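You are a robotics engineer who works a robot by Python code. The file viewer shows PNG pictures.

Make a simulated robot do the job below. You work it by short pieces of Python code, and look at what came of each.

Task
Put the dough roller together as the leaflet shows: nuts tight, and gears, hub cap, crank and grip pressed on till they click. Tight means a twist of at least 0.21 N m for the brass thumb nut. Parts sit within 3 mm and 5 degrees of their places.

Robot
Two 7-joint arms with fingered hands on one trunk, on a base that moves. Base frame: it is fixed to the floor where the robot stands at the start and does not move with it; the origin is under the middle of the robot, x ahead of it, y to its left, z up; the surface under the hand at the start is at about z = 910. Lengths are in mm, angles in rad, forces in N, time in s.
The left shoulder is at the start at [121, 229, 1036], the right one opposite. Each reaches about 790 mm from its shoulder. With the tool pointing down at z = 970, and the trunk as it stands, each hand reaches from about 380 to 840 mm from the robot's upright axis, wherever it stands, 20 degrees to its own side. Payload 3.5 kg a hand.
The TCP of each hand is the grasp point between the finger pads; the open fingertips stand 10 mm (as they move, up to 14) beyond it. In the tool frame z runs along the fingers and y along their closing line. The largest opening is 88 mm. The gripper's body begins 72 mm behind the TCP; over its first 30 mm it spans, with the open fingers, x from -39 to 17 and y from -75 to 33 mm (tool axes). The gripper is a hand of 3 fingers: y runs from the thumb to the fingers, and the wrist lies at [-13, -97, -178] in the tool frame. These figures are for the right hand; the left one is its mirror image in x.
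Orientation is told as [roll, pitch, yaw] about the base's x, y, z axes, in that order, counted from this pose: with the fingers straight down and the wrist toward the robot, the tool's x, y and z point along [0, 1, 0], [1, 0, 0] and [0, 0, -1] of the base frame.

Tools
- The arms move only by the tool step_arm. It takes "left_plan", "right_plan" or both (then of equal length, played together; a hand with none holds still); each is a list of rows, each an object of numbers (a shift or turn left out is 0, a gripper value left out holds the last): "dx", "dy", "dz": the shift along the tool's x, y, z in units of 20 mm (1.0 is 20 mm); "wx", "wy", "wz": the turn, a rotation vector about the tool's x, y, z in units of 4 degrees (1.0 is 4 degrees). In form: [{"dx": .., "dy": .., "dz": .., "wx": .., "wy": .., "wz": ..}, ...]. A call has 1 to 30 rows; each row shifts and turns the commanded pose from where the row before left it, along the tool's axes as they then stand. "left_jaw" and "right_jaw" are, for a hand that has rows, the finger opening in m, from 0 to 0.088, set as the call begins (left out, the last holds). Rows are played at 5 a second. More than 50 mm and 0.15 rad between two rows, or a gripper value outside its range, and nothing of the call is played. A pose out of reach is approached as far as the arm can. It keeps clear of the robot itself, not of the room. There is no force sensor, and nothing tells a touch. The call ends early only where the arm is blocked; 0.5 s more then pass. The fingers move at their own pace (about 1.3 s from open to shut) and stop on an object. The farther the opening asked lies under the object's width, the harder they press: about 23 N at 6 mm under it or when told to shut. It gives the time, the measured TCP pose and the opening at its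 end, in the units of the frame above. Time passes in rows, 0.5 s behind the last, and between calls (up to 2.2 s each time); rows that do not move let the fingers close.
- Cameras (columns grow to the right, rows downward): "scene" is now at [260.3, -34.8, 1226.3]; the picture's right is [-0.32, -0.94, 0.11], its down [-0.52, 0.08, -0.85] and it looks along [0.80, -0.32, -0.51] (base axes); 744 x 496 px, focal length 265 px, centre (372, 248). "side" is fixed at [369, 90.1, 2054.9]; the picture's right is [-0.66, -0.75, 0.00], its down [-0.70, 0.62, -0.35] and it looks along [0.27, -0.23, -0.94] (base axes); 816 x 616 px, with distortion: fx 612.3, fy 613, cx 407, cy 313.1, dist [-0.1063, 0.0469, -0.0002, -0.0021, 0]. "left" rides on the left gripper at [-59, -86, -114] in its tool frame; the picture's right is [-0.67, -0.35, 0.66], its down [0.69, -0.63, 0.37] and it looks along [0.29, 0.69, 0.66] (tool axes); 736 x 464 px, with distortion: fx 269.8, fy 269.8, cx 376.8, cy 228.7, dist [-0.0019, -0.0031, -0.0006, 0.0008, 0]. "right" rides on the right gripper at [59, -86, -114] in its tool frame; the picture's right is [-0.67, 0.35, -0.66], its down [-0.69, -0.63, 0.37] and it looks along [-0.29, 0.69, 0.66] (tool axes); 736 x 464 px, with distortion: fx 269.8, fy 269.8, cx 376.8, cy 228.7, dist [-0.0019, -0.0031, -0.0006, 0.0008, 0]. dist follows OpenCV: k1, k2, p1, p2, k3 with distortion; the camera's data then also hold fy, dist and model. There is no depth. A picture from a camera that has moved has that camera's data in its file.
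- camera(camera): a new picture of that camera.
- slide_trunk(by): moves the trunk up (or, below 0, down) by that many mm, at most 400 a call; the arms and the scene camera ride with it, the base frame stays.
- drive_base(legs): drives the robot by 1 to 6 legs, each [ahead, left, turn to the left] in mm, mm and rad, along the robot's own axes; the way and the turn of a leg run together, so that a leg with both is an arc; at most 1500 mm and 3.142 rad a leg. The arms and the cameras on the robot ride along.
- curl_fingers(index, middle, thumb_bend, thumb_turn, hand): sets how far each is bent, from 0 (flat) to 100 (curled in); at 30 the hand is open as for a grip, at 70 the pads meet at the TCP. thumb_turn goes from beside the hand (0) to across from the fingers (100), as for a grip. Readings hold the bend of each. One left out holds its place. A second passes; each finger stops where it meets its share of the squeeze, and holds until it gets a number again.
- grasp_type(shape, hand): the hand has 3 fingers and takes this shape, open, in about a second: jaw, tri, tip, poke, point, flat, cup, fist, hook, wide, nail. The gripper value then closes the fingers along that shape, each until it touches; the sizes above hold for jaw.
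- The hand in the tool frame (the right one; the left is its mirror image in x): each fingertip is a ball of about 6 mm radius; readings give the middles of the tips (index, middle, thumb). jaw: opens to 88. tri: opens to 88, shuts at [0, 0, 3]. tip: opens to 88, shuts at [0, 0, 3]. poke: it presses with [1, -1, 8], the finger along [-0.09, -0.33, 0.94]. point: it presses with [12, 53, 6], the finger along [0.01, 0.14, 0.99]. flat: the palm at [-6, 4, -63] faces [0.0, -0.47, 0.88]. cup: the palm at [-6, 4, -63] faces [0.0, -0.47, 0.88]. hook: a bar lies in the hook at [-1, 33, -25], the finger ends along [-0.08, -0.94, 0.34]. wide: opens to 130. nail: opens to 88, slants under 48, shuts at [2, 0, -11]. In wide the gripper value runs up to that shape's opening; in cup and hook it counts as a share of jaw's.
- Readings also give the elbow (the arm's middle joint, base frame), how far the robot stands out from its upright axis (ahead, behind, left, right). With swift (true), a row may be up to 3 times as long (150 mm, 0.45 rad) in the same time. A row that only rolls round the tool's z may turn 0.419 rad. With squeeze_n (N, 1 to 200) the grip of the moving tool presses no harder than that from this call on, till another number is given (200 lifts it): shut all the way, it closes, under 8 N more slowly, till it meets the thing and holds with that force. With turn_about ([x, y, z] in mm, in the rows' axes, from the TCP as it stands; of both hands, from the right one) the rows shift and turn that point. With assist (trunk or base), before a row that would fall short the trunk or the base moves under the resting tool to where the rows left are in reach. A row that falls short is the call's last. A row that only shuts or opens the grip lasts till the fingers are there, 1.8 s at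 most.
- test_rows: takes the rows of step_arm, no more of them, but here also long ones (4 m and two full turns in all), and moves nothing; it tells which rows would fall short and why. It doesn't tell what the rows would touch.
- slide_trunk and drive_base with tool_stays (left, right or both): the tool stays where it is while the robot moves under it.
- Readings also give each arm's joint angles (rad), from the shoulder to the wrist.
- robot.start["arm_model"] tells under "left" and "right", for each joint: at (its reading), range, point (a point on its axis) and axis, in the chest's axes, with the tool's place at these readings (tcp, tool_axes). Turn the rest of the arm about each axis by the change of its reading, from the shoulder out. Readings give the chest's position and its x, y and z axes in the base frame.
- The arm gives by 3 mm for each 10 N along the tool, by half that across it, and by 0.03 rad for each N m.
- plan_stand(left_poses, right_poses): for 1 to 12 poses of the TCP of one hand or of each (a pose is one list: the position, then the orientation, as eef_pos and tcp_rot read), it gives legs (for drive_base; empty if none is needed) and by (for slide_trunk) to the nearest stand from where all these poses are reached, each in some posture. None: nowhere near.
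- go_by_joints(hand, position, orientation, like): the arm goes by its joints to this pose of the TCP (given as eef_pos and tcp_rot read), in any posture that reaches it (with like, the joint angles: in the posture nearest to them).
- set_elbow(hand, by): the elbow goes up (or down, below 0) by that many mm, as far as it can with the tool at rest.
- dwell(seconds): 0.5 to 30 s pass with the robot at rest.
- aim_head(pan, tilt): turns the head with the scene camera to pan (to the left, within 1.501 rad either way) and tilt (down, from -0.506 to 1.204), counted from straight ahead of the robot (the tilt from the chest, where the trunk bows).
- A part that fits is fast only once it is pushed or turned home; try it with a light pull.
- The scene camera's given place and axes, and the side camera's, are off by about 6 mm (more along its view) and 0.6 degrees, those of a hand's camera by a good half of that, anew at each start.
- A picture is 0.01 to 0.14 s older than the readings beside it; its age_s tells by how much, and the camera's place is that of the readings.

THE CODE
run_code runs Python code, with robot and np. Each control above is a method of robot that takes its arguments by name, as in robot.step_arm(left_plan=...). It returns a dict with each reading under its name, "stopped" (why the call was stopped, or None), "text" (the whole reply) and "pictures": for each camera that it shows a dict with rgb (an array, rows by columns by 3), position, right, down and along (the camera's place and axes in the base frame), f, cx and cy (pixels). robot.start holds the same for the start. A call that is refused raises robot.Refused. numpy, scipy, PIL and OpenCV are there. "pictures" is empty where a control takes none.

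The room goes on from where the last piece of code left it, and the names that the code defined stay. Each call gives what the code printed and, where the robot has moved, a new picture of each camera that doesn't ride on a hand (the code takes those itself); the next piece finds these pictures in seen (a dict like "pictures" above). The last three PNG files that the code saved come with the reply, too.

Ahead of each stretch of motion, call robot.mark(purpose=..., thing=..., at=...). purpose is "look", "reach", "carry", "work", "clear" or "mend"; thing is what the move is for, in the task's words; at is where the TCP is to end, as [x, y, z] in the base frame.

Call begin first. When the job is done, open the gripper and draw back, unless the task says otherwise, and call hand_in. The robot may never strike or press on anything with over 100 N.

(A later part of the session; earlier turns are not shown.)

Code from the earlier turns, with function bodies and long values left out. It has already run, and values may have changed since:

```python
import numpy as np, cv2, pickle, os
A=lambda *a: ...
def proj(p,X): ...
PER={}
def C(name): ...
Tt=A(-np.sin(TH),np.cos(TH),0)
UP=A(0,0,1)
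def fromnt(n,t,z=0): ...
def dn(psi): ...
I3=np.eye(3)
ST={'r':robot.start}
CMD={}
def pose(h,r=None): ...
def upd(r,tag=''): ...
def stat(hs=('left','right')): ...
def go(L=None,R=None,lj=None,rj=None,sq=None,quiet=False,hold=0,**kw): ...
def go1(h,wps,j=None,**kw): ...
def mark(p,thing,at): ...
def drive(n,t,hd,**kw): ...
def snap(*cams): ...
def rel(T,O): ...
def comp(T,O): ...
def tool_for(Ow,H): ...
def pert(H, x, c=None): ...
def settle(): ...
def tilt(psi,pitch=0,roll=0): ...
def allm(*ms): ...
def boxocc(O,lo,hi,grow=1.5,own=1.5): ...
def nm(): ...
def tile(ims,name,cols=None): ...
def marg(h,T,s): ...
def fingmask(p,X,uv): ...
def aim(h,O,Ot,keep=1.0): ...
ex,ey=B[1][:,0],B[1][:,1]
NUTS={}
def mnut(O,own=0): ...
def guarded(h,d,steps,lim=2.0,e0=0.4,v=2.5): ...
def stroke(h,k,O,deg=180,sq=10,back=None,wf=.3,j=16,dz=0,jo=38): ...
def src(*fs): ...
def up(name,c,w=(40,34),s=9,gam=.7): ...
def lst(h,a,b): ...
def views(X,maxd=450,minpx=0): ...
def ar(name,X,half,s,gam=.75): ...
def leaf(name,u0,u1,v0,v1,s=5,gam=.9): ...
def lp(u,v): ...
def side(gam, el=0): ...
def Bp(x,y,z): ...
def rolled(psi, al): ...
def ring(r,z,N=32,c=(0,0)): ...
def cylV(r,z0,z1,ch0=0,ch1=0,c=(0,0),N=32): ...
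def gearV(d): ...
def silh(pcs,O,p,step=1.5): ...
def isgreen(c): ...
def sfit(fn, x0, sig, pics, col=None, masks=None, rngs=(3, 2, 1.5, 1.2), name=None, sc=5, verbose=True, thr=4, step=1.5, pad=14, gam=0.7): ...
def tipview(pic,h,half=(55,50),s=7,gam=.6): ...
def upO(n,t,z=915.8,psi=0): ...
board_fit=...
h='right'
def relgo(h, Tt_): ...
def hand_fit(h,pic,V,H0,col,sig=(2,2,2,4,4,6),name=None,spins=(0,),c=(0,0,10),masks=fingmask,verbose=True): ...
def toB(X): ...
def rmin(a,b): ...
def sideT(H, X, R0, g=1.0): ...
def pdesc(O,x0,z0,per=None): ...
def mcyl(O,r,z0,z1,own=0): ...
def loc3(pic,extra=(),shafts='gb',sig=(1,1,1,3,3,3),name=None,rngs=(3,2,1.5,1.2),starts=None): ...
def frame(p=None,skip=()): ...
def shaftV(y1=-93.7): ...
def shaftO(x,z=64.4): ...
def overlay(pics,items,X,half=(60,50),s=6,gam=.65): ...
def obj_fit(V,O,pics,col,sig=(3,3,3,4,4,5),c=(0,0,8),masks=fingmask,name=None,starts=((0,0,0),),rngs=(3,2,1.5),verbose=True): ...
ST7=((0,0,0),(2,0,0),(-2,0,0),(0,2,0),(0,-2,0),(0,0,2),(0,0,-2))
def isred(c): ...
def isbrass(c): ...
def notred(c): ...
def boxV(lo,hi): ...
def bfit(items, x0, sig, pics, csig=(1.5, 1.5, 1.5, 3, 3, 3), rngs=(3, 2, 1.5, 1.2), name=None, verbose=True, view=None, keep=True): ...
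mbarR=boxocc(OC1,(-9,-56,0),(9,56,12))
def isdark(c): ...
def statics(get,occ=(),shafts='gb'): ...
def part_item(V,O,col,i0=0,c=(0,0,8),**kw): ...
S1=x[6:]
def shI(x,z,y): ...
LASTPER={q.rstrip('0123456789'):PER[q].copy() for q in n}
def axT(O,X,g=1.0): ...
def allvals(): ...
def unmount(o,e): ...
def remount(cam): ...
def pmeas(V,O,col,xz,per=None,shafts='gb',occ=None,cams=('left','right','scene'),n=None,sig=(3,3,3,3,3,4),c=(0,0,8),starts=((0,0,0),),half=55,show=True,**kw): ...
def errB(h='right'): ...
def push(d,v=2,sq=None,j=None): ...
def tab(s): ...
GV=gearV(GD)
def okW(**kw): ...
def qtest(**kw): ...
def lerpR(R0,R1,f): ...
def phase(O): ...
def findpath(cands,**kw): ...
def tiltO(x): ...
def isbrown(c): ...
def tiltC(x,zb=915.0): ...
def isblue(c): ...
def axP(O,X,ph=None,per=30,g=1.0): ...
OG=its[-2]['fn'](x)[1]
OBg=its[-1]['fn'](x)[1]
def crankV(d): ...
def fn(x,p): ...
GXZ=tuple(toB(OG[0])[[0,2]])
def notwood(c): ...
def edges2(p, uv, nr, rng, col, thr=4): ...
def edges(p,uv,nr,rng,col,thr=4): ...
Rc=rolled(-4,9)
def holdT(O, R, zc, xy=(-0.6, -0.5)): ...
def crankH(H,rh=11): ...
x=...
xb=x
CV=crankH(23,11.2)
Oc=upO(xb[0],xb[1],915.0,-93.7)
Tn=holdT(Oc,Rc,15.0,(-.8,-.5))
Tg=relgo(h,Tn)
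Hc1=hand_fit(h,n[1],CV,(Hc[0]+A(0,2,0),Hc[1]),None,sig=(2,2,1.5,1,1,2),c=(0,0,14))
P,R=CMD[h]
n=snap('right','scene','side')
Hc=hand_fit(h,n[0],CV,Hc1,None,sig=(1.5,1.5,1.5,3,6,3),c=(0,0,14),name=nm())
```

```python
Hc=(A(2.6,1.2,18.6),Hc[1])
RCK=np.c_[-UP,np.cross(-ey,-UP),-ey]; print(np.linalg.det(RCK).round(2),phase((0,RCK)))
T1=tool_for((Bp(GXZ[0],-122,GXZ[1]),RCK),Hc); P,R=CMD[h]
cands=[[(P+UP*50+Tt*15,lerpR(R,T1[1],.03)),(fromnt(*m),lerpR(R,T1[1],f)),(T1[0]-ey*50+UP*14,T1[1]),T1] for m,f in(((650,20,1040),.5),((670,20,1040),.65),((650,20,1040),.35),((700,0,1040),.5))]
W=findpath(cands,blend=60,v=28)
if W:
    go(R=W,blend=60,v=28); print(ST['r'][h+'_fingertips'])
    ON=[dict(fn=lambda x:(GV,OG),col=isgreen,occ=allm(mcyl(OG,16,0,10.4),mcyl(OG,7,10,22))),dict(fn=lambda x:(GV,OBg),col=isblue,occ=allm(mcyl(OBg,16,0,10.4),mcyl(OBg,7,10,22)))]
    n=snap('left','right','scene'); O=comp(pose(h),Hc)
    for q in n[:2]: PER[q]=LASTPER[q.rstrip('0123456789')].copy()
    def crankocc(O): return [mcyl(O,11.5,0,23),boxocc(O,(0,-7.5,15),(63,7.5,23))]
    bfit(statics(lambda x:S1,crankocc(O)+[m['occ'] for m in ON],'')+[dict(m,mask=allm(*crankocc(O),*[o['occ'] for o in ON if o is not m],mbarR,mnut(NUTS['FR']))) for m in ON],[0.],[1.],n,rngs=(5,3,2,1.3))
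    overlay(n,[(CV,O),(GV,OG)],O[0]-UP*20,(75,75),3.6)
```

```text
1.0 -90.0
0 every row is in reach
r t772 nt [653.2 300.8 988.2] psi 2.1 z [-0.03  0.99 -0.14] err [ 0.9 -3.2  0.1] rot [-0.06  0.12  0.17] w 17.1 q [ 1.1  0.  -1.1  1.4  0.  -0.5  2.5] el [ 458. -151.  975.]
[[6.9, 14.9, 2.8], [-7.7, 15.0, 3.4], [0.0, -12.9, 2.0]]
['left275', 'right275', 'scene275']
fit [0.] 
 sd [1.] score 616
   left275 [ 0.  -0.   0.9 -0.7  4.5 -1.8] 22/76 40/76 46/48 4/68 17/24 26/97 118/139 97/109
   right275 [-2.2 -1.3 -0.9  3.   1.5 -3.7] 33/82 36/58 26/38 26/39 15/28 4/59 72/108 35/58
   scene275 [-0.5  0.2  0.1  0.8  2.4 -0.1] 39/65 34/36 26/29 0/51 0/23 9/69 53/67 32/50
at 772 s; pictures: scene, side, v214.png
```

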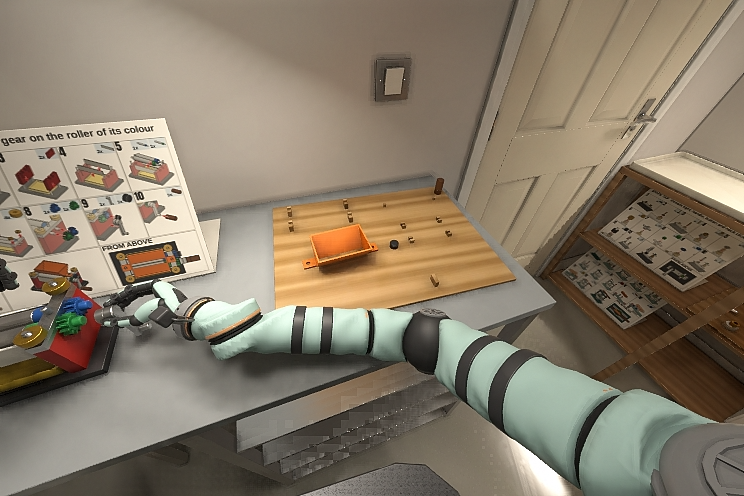

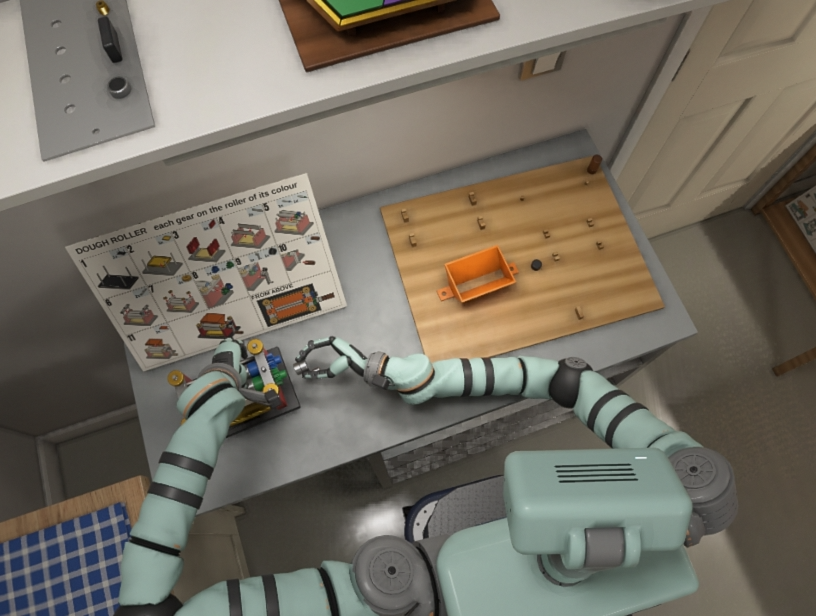

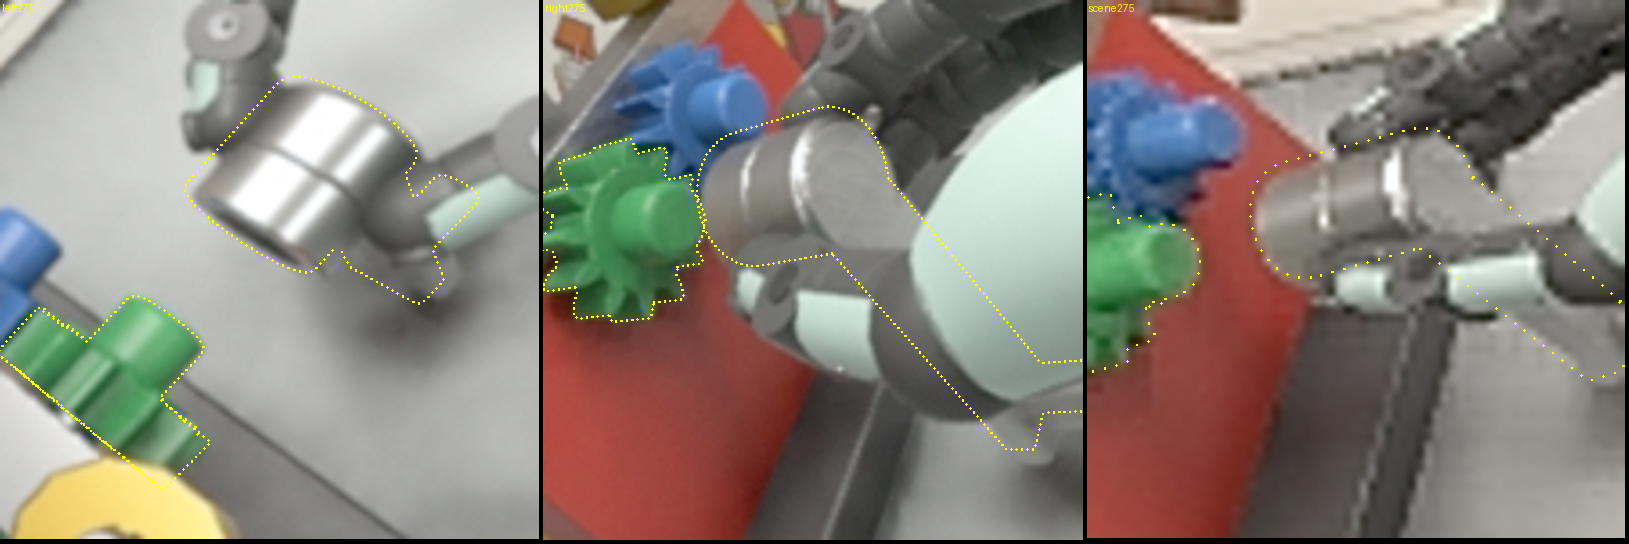

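```python
r_=upd(robot.set_elbow(hand='right',by=70)); print(r_.get('stopped')); stat('right')
n=snap('left','right','scene'); O=comp(pose(h),Hc)
for q in n: PER[q]=PER[q.rstrip('0123456789')+'275'].copy()
def crankocc(O): return [mcyl(O,11.5,0,23),boxocc(O,(0,-7.5,15),(63,7.5,23))]
def st_items(occ): return statics(lambda x:S1,occ+[m['occ'] for m in ON],'')+[dict(m,mask=allm(*occ,*[o['occ'] for o in ON if o is not m],mbarR,mnut(NUTS['FR']))) for m in ON]
bfit(st_items(crankocc(O)),[0.],[1.],n,rngs=(4,2,1.3),verbose=False)
def cfn(x,p=None): return crankV([x[6],x[7],x[8],x[7]-x[9],x[7],x[10],x[11],4,x[7]+x[12]]),comp(O,pert((np.zeros(3),I3),x[:6],A(0,0,12)))
best=None
for d in ST7:
    x=sfit(cfn,np.r_[d,0,0,0,11.2,23,14.5,7,62.2,55.3,14.3],np.r_[3,3,3,4,4,4,np.zeros(7)],n,None,fingmask,rngs=(4,2.5,1.5),verbose=False,thr=5)
    if best is None or sfit.score>best[0]: best=(sfit.score,x)
x=sfit(cfn,best[1],np.r_[3,3,3,4,4,4,.3,1,.5,.7,1,1,1],n,None,fingmask,rngs=(1.8,1.4,1.2),name=nm(),thr=5,step=1.2)
O1=cfn(x)[1]; print(pdesc(O1,*GXZ),rel(pose(h),O1)[0].round(1)); xc1=x
```

```text
None
r t773 nt [652.9 300.2 988. ] psi 1.9 z [-0.03  0.99 -0.14] err [ 0.6 -3.7 -0.1] rot [-0.    0.18 -0.06] w 15.9 q [ 1.2  0.1 -1.2  1.4 -0.1 -0.5  3. ] el [ 486. -157. 1014.]
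['left276', 'right276', 'scene276']
fit [ 1.67 -1.43  0.4   0.72 -1.55  1.67 11.63 22.87 14.57  6.89 62.42 55.81 14.81] sd [0.09 0.07 0.08 0.49 0.25 0.28 0.07 0.11 0.44 0.29 0.29 0.54 0.53] left276 95/110 0.38 right276 78/86 0.32 scene276 72/73 0.30 score 193
off x -0.85 z -2.05  y -126.2  lean x -0.8 z 1.5  phase -88.5 [ 0.6 -0.1 18.5]
at 773 s; pictures: scene, side, v215.png
```

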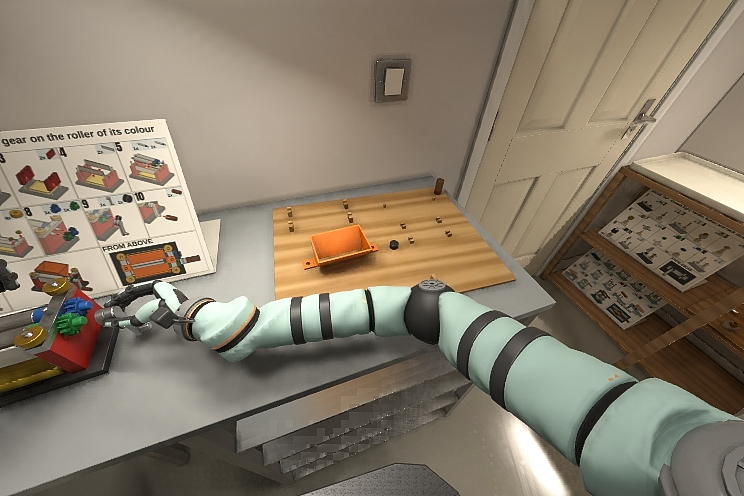

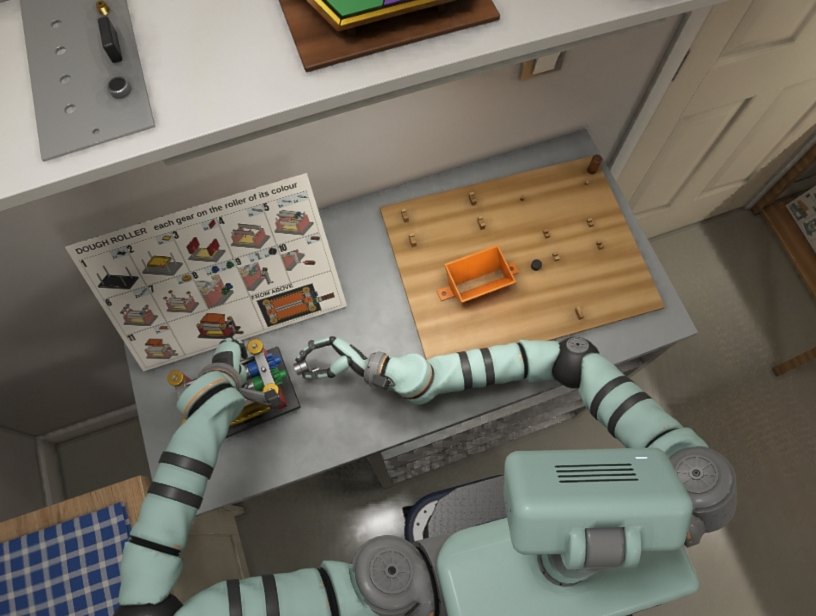

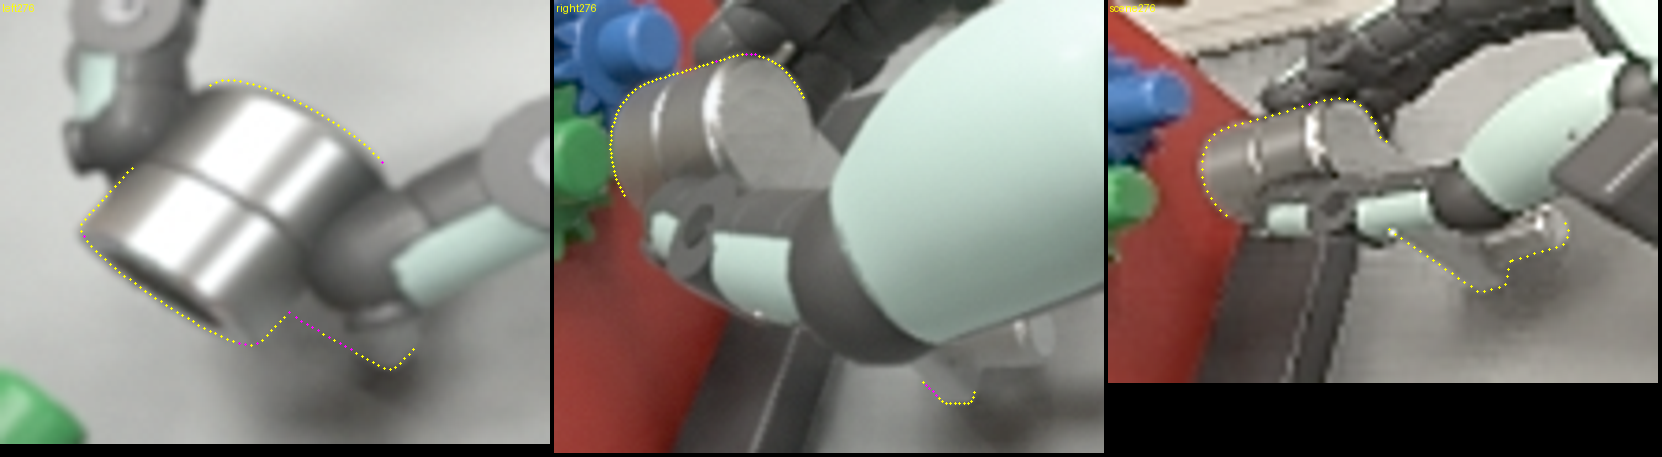

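```python
CV=cfn(xc1)[0]; O=O1
for q in n: LASTPER[q.rstrip('0123456789')]=PER[q].copy()
H_=rel(pose(h),O); T=aim(h,O,axP(O,Bp(GXZ[0],-110,GXZ[1]),-90,360,g=.8),.9)
ok,t_=qtest(R=[T],v=6,w=.04); print(t_[:100])
if ok:
    go1(h,[T],v=6,w=.04); print(ST['r'][h+'_fingertips'])
    Oe=comp(pose(h),H_)
    O,n=pmeas(CV,Oe,None,GXZ,None,shafts='',occ=crankocc(Oe),starts=ST7,half=45,c=(0,0,12),thr=5,sig=(3,3,3,2,2,2),mask=allm(*[m['occ'] for m in ON]))
```

```text
every row is in reach
right fingertips at the last pose, as now bent (base frame): [[737.0, 55.0, 99
r t775 nt [653.4 315.8 991.5] psi 2.4 z [-0.04  0.99 -0.11] err [ 0.8 -4.   1.8] rot [ 0.28 -0.1  -0.16] w 16.2 q [ 1.2  0.  -1.2  1.3 -0.1 -0.5  2.8] el [ 474. -139.  997.]
[[7.0, 13.9, 2.8], [-7.4, 13.7, 3.1], [0.3, -14.2, 2.0]]
['left277', 'right277', 'scene277']
fit [ 0.05 -0.5  -0.25 -0.52  0.01 -0.19] 
 sd [0.1  0.1  0.06 0.46 0.15 0.16] score 727
   left277 [-0.2  0.   0.8 -1.2  3.2 -2.2] 23/75 39/76 46/48 1/68 16/24 26/97 123/141 90/108 80/84
   right277 [-1.5 -1.6 -0.6 -0.1  1.3 -3.1] 27/78 38/60 23/39 23/39 18/29 2/61 51/85 26/53 69/75
   scene277 [-0.4  0.   0.   0.2  1.9  0.7] 28/61 34/36 24/29 0/51 0/23 3/66 37/54 23/37 67/70
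off x -0.34 z 1.88  y -110.3  lean x 0.3 z 0.0  phase -89.9  in hand [ 0.6 -0.7 18.7] [ 6.5 -0.7]
at 775 s; pictures: scene, side, v216.png
```

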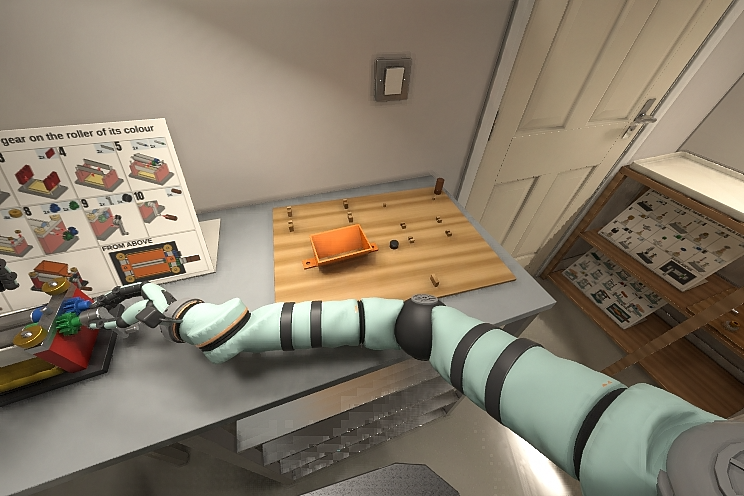

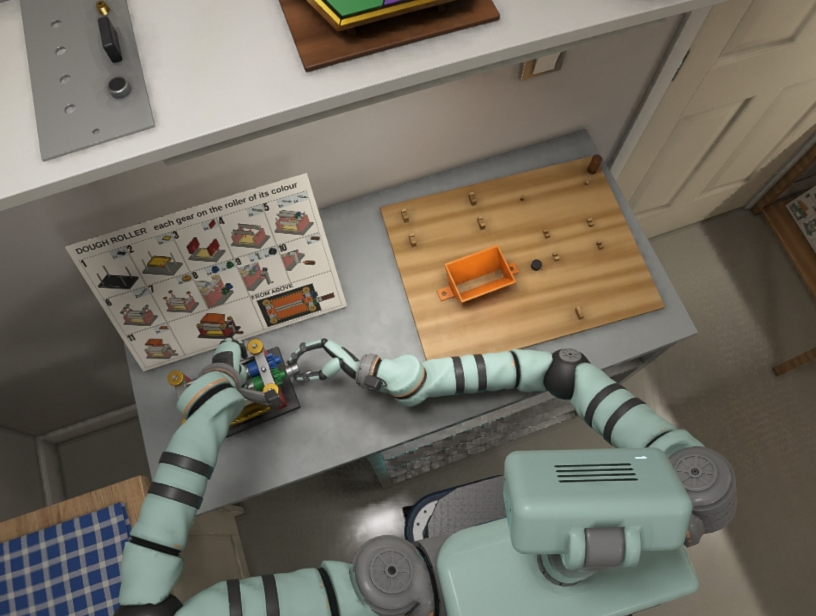

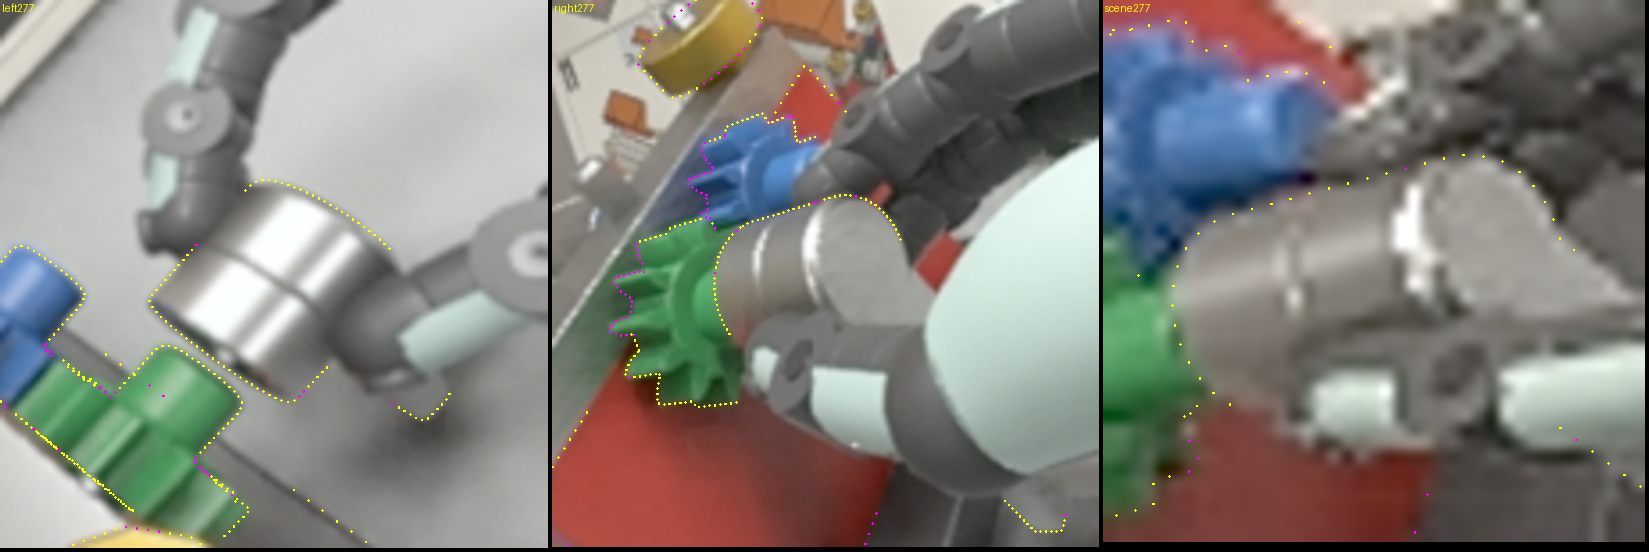

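```python
def cmeas(Oe,starts=ST7[:1],show=True): return pmeas(CV,Oe,None,GXZ,None,shafts='',occ=crankocc(Oe),starts=starts,half=45,c=(0,0,12),thr=5,sig=(3,3,3,2,2,2),mask=allm(*[m['occ'] for m in ON]),show=show)
H_=rel(pose(h),O); P,R=CMD[h]; d=Bp(GXZ[0],-108.6,GXZ[1])-O[0]
go1(h,[(P+d,R)],v=3)
O,n=cmeas(comp(pose(h),H_),ST7[:5])
```

```text
r t776 nt [653.3 317.6 988.6] psi 2.4 z [-0.04  0.99 -0.11] err [ 0.4 -4.   0.8] rot [ 0.27  0.13 -0.1 ] w 17.6 q [ 1.2 -0.  -1.1  1.3 -0.1 -0.5  2.7] el [ 469. -136.  988.]
['left278', 'right278', 'scene278']
fit [-1.78  0.18  1.16  2.02 -0.36 -1.51] 
 sd [0.1  0.11 0.07 0.58 0.16 0.17] score 712
   left278 [-0.1  0.1  1.  -1.4  3.9 -1.9] 23/76 39/76 45/48 4/68 18/24 24/97 125/139 95/107 64/78
   right278 [-1.4 -1.  -1.   3.8  1.9 -4. ] 26/78 39/61 26/40 24/40 17/29 3/61 49/82 32/54 72/76
   scene278 [-0.6 -0.   0.2  0.8  2.3  0.2] 32/62 32/36 27/30 0/51 0/22 3/65 34/52 25/42 69/70
off x 0.18 z 0.68  y -109.7  lean x -1.7 z 0.4  phase -91.6  in hand [ 2.1 -0.1 17.4] [6.1 1.3]
at 776 s; pictures: scene, side, v217.png
```

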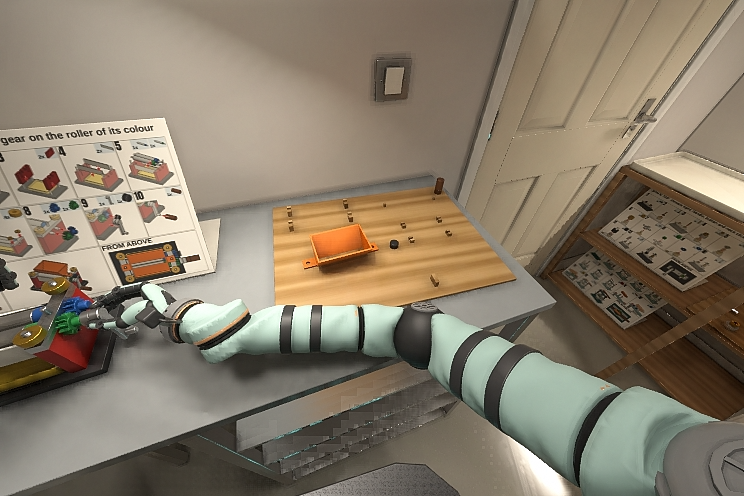

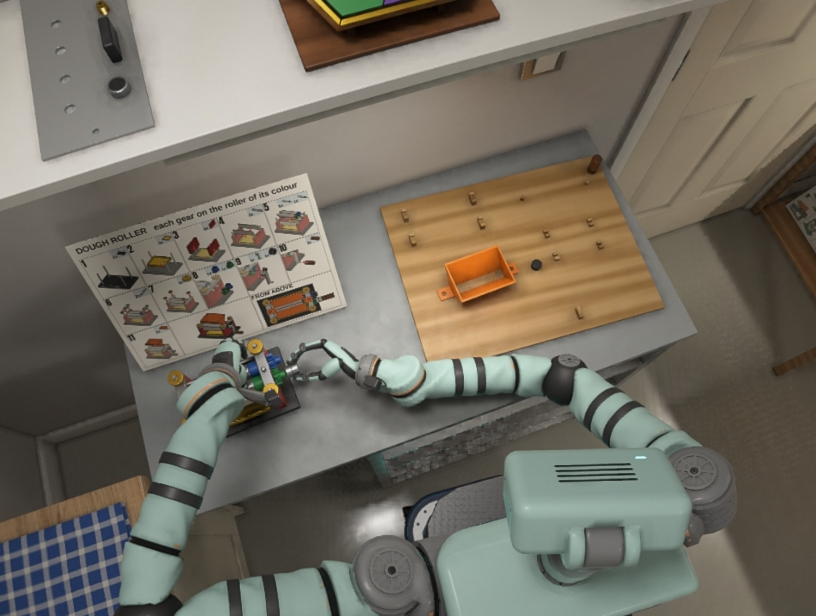

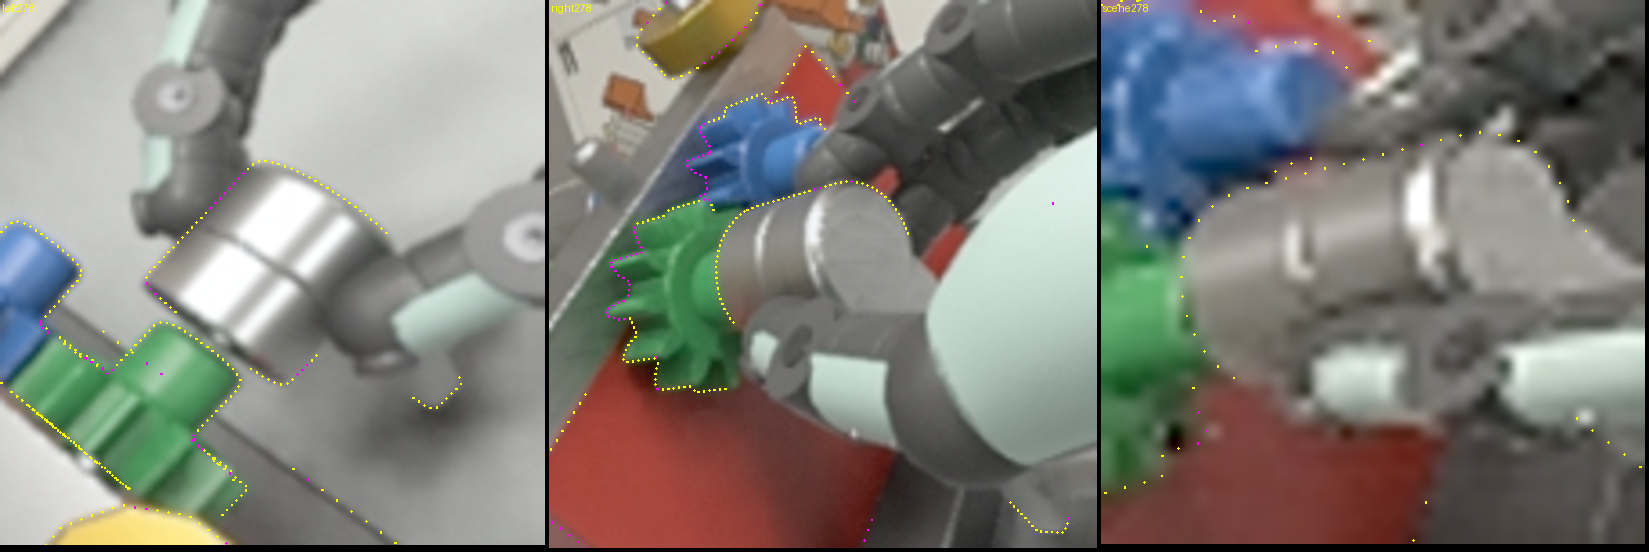

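```python
import inspect
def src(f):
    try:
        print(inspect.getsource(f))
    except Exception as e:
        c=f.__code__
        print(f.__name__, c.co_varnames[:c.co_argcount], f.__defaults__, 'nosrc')
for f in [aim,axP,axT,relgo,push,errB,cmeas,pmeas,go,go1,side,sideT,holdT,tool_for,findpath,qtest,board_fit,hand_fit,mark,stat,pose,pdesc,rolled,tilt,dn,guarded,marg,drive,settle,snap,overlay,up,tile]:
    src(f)
print(stat() )
```

```text
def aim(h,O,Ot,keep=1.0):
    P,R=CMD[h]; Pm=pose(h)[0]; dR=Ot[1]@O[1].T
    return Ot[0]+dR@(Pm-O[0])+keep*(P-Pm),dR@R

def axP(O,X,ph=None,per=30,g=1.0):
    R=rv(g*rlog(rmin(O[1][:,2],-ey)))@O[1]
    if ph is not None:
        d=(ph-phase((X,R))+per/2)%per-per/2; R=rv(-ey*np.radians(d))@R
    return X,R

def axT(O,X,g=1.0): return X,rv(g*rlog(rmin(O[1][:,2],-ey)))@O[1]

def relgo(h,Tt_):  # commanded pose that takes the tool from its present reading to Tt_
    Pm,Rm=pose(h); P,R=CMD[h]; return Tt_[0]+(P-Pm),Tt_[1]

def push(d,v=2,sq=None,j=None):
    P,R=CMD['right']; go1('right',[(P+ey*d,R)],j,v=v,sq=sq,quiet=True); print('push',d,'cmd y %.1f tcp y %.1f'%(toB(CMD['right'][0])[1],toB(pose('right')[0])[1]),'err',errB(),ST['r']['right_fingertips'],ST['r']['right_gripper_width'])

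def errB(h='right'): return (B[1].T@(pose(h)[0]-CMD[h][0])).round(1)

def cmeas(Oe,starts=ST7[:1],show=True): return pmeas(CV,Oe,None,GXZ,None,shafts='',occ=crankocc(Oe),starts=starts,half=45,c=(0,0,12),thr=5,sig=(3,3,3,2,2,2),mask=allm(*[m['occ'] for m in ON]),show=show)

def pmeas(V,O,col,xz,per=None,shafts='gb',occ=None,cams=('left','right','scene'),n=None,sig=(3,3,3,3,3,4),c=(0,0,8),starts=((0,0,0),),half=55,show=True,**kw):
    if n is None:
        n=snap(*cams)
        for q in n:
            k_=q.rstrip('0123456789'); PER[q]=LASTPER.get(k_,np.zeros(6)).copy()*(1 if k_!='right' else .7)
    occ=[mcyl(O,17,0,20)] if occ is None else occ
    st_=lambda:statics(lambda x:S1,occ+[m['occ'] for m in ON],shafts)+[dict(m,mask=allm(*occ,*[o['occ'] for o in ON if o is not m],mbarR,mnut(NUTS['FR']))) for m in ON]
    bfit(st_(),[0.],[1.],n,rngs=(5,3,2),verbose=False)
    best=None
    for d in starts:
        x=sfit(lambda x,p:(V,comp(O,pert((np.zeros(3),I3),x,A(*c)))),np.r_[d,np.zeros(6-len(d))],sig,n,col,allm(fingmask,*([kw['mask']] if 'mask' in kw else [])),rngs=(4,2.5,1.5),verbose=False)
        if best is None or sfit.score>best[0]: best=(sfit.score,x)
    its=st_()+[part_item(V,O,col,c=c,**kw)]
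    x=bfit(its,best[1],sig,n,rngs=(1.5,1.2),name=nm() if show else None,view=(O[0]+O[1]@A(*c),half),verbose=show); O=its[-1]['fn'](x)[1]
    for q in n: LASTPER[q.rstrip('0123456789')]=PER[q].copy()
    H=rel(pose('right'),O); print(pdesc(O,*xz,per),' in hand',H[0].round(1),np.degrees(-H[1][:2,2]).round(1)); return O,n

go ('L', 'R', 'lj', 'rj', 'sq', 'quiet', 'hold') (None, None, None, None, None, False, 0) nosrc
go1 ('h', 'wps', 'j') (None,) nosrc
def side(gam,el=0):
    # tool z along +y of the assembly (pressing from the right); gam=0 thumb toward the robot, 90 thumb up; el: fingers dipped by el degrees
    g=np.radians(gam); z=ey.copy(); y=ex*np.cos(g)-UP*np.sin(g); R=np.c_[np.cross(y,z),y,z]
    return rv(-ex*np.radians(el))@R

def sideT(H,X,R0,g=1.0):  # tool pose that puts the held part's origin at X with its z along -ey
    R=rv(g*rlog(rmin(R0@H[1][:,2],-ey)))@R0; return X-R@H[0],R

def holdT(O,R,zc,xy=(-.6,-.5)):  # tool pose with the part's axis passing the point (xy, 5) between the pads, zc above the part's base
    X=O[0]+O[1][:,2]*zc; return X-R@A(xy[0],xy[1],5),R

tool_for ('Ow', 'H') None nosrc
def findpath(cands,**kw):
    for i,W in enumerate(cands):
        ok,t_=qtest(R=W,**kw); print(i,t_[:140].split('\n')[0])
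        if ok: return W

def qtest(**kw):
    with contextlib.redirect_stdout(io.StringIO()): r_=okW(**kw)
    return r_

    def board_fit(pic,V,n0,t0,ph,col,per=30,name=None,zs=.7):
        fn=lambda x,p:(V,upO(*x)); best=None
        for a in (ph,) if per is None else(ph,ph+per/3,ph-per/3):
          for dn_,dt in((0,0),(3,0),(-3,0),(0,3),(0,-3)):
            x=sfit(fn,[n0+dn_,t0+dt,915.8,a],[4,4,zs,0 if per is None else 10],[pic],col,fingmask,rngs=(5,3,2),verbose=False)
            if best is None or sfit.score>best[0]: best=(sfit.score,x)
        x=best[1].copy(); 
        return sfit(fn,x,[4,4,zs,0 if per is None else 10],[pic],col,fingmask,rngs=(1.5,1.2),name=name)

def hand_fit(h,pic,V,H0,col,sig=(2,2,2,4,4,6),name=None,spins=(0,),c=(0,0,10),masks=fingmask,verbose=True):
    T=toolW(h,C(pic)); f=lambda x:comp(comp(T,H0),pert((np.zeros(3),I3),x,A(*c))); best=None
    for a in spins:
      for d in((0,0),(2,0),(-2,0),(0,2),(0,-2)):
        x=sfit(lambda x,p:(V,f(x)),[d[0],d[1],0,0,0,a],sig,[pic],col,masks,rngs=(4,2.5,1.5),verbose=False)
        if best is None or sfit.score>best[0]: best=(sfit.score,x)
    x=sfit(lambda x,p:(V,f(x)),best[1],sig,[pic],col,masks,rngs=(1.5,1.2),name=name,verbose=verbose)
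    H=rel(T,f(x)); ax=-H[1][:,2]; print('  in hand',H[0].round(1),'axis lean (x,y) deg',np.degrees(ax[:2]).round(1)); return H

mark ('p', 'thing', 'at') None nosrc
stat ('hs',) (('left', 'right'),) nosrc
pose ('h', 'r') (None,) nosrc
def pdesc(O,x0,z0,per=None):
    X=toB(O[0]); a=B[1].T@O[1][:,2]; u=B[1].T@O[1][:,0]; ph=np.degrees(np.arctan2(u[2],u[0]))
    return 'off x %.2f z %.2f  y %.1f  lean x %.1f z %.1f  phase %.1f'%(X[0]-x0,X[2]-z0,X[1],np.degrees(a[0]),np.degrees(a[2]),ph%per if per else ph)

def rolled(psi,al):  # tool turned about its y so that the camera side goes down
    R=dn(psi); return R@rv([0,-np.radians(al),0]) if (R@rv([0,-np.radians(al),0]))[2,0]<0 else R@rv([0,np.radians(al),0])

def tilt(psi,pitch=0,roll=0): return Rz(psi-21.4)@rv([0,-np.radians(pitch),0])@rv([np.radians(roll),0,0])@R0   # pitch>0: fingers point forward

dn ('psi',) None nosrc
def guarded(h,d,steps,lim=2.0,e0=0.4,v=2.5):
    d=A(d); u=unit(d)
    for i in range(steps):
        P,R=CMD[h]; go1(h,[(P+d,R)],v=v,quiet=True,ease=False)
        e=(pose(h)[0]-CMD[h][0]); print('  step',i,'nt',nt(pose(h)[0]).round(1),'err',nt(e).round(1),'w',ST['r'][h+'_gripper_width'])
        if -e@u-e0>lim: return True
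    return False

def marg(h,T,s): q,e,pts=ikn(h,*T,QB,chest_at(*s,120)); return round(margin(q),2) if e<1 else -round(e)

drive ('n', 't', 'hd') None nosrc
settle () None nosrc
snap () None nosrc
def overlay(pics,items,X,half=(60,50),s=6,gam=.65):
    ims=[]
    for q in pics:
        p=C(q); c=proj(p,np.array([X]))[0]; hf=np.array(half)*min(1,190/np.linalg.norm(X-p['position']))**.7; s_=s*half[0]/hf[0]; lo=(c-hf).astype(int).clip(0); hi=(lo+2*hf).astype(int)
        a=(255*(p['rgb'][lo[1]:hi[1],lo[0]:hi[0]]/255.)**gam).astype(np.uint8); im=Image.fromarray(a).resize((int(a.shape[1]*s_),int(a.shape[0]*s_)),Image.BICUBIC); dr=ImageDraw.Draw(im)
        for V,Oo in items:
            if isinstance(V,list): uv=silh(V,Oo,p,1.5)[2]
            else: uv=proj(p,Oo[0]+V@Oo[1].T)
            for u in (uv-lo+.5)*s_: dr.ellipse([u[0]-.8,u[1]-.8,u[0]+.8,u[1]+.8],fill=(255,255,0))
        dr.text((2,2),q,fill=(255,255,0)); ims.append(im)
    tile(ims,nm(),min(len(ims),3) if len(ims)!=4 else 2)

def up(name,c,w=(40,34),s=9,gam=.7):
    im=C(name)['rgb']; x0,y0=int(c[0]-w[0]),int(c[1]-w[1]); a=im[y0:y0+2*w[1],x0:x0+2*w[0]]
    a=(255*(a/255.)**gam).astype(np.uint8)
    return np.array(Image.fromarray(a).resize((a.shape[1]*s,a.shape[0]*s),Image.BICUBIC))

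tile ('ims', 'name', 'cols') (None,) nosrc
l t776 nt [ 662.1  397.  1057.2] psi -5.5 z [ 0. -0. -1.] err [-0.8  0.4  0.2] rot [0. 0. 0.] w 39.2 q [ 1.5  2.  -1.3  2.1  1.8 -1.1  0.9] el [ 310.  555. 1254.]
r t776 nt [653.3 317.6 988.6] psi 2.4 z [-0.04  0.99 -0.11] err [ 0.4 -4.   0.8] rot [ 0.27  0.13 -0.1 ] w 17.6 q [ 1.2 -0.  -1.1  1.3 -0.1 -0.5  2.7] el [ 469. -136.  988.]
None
at 776 s; pictures: none, as the robot has not moved
```

```python
h='right'
print(pdesc(O,*GXZ))
H_=rel(pose(h),O)
O2,n=cmeas(O,starts=ST7)
print(n)
ims=[up(q,np.clip(proj(C(q),np.array([O[0]]))[0],(90,70),(640,390)),(80,60),5) for q in n]
tile(ims,nm(),2)
```

```text
off x 0.18 z 0.68  y -109.7  lean x -1.7 z 0.4  phase -91.6
['left279', 'right279', 'scene279']
fit [ 0.01 -0.1   0.07  0.63 -0.    0.18] 
 sd [0.1  0.1  0.07 0.56 0.14 0.17] score 716
   left279 [-0.1  0.   1.  -1.1  4.4 -1.9] 23/76 38/76 44/48 2/68 17/24 24/97 128/138 95/108 67/79
   right279 [-1.3 -1.  -1.   3.9  1.9 -3.7] 28/78 39/61 26/40 25/40 16/29 3/61 50/82 31/54 70/76
   scene279 [-0.7 -0.   0.3  0.5  2.3  0.3] 31/62 34/36 27/30 0/51 0/22 3/66 36/53 25/41 70/70
off x 0.22 z 0.67  y -109.8  lean x -2.3 z 0.4  phase -91.5  in hand [ 2.1 -0.1 17.3] [6.1 1.9]
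['left279', 'right279', 'scene279']
Traceback (most recent call last):
  File "code287", line 8, in <module>
    tile(ims,nm(),2)
    ~~~~^^^^^^^^^^^^
AttributeError: 'numpy.ndarray' object has no attribute 'width'
at 776 s; pictures: v218.png
```

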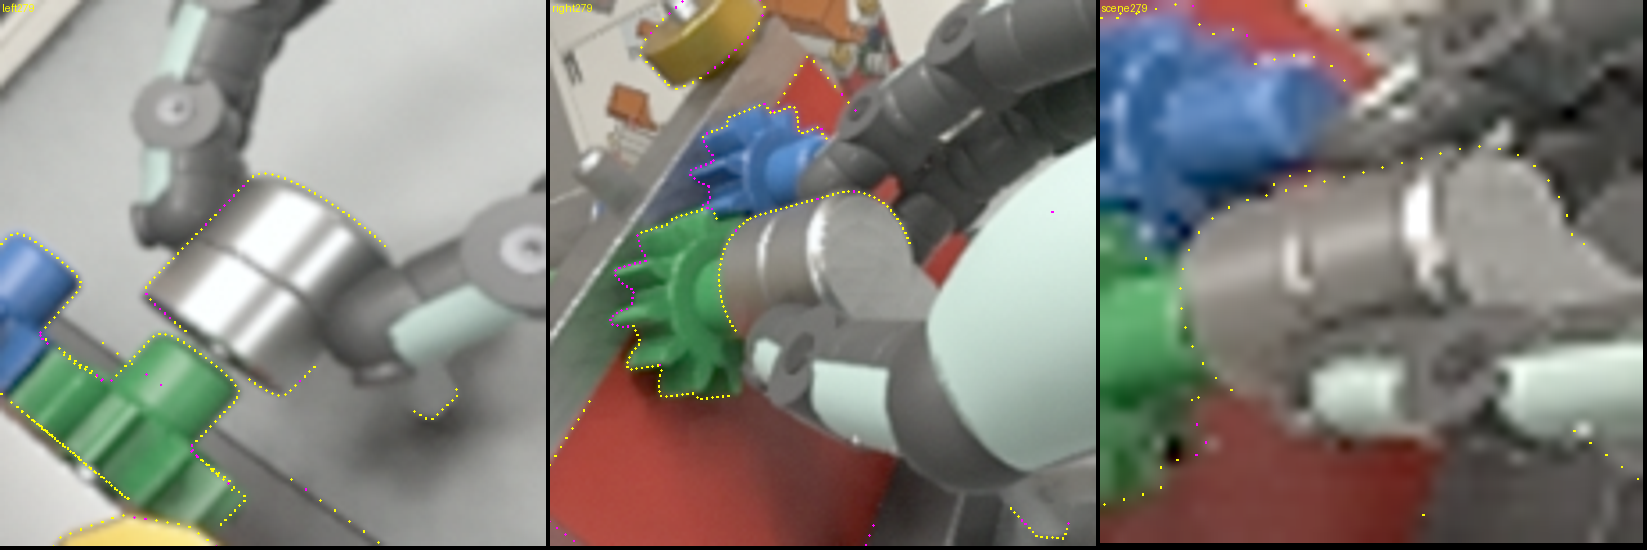

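```python
O=O2; H_=rel(pose(h),O)
T1=aim(h,O,axP(O,Bp(GXZ[0],-108.8,GXZ[1]),-90,360,.85),1.0)
T2=aim(h,O,axP(O,Bp(GXZ[0],-103.5,GXZ[1]),-90,360,.85),1.0)
mark('work','crank',T2[0])
go1(h,[T1,T2],v=3,quiet=True); print(errB(),ST['r']['right_gripper_width']); stat(('right',))
O,n=cmeas(comp(pose(h),H_))
```

```text
[ 1.5 -3.7  1. ] 17.6
r t777 nt [654.6 324.2 988.1] psi 4.3 z [-0.07  0.99 -0.11] err [ 1.7 -3.6  1. ] rot [ 0.32  0.28 -0.19] w 17.6 q [ 1.2 -0.  -1.1  1.3 -0.1 -0.4  2.7] el [ 470. -133.  993.]
['left280', 'right280', 'scene280']
fit [ 0.76 -1.44 -0.21 -1.47  0.23  0.29] 
 sd [0.1  0.11 0.08 0.61 0.18 0.18] score 662
   left280 [ 0.1  0.2  0.8 -1.2  4.4 -3. ] 22/74 37/77 45/48 3/68 21/24 20/98 105/117 92/105 52/60
   right280 [-1.9 -0.7 -1.3  2.4  0.5 -2.1] 27/79 37/61 24/40 22/39 17/29 4/61 44/81 23/52 74/77
   scene280 [-0.4  0.2  0.1  0.2  2.2  0.5] 28/60 35/36 26/29 0/51 0/23 5/65 33/47 22/36 69/70
off x -0.41 z -0.41  y -103.0  lean x 1.0 z -0.2  phase -89.8  in hand [ 1.5 -1.8 17.6] [6.3 0.4]
at 777 s; pictures: scene, side, v220.png
```

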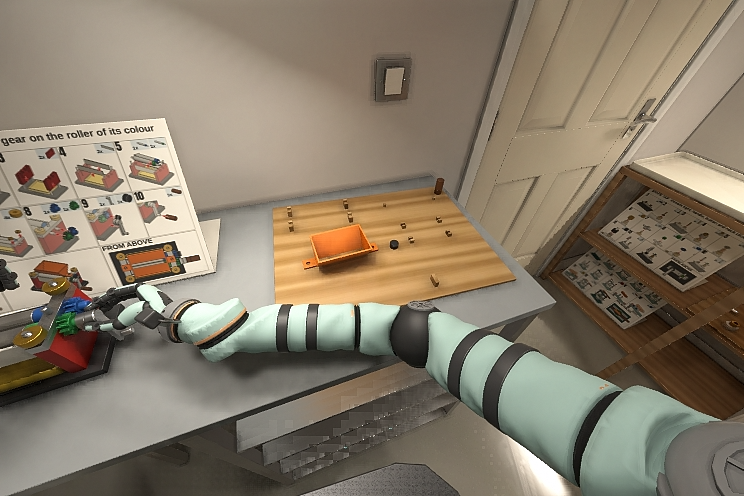

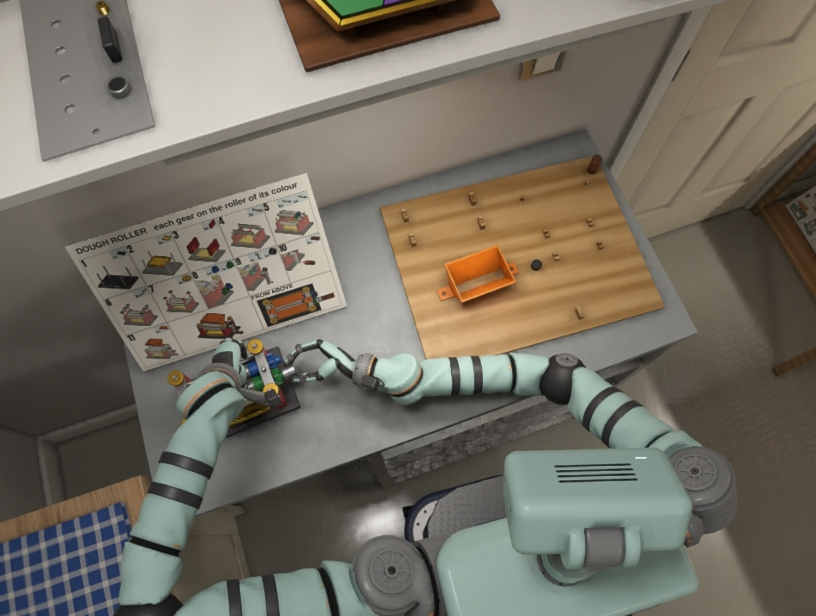

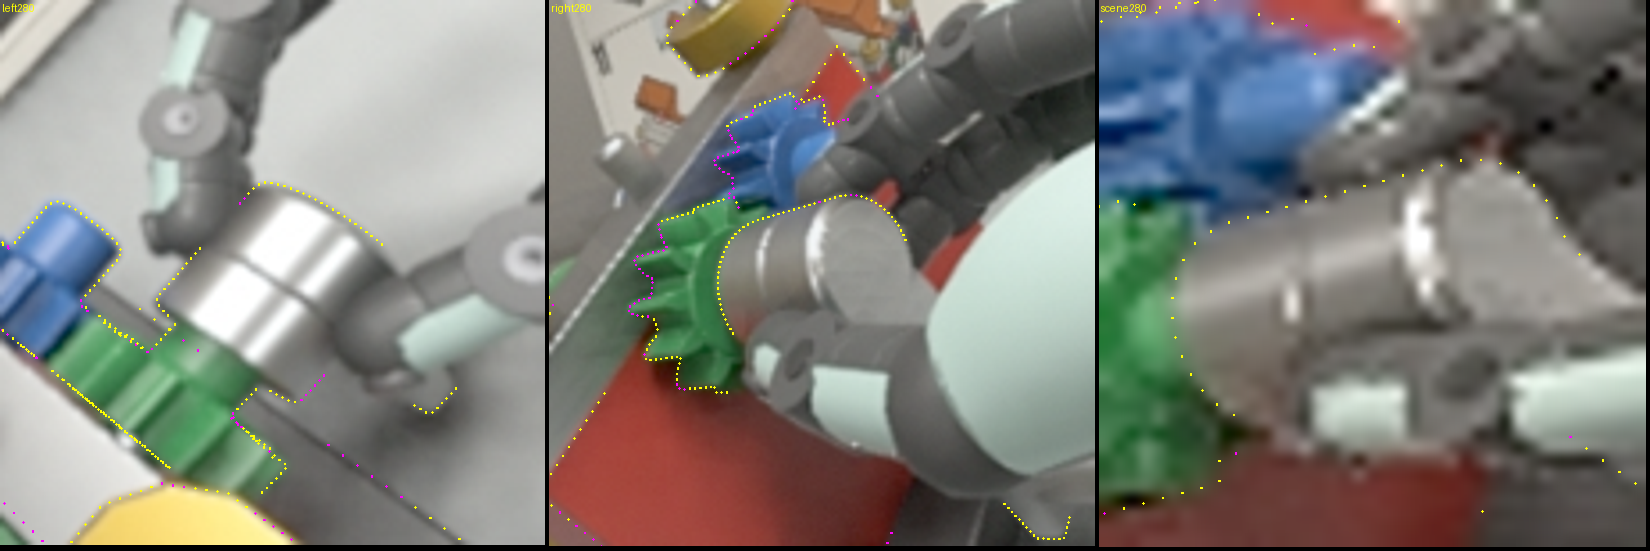

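```python
H_=rel(pose(h),O); P,R=CMD[h]
go1(h,[(P-ex*1.3+UP*0.2+ey*5.5,R)],v=3,sq=16,quiet=True); print(errB(),ST['r']['right_gripper_width'],toB(pose(h)[0]).round(1))
push(5.5,v=4,sq=16)
O,n=cmeas(comp(pose(h),H_),starts=ST7)
```

```text
[ 1.5 -4.3  1.5] 16.4 [ -13.5 -115.7   65.1]
push 5.5 cmd y -105.9 tcp y -114.6 err [ 0.7 -8.7  0.6] [[6.7, 13.7, 2.9], [-7.3, 13.5, 3.0], [0.1, -13.9, 1.3]] 16.3
['left281', 'right281', 'scene281']
fit [-0.76  1.44 -0.09  2.45  0.15  1.71] 
 sd [0.12 0.12 0.08 0.6  0.29 0.22] score 566
   left281 [-0.7 -0.2  0.5  0.8  2.3  2.9] 23/75 36/76 45/48 0/68 15/19 16/92 72/103 93/109 41/53
   right281 [-1.2 -0.6 -1.1  3.1  2.7 -3.3] 26/77 42/63 24/41 24/40 16/29 2/64 39/79 20/51 59/65
   scene281 [-0.3  0.1  0.1  1.3  2.2 -0.2] 27/61 34/36 23/30 0/51 0/22 5/65 28/43 21/38 62/62
off x -0.58 z 0.17  y -96.9  lean x -1.5 z -0.4  phase -87.9  in hand [ 2.2  0.1 17.6] [6.5 2.9]
at 779 s; pictures: scene, side, v221.png
```

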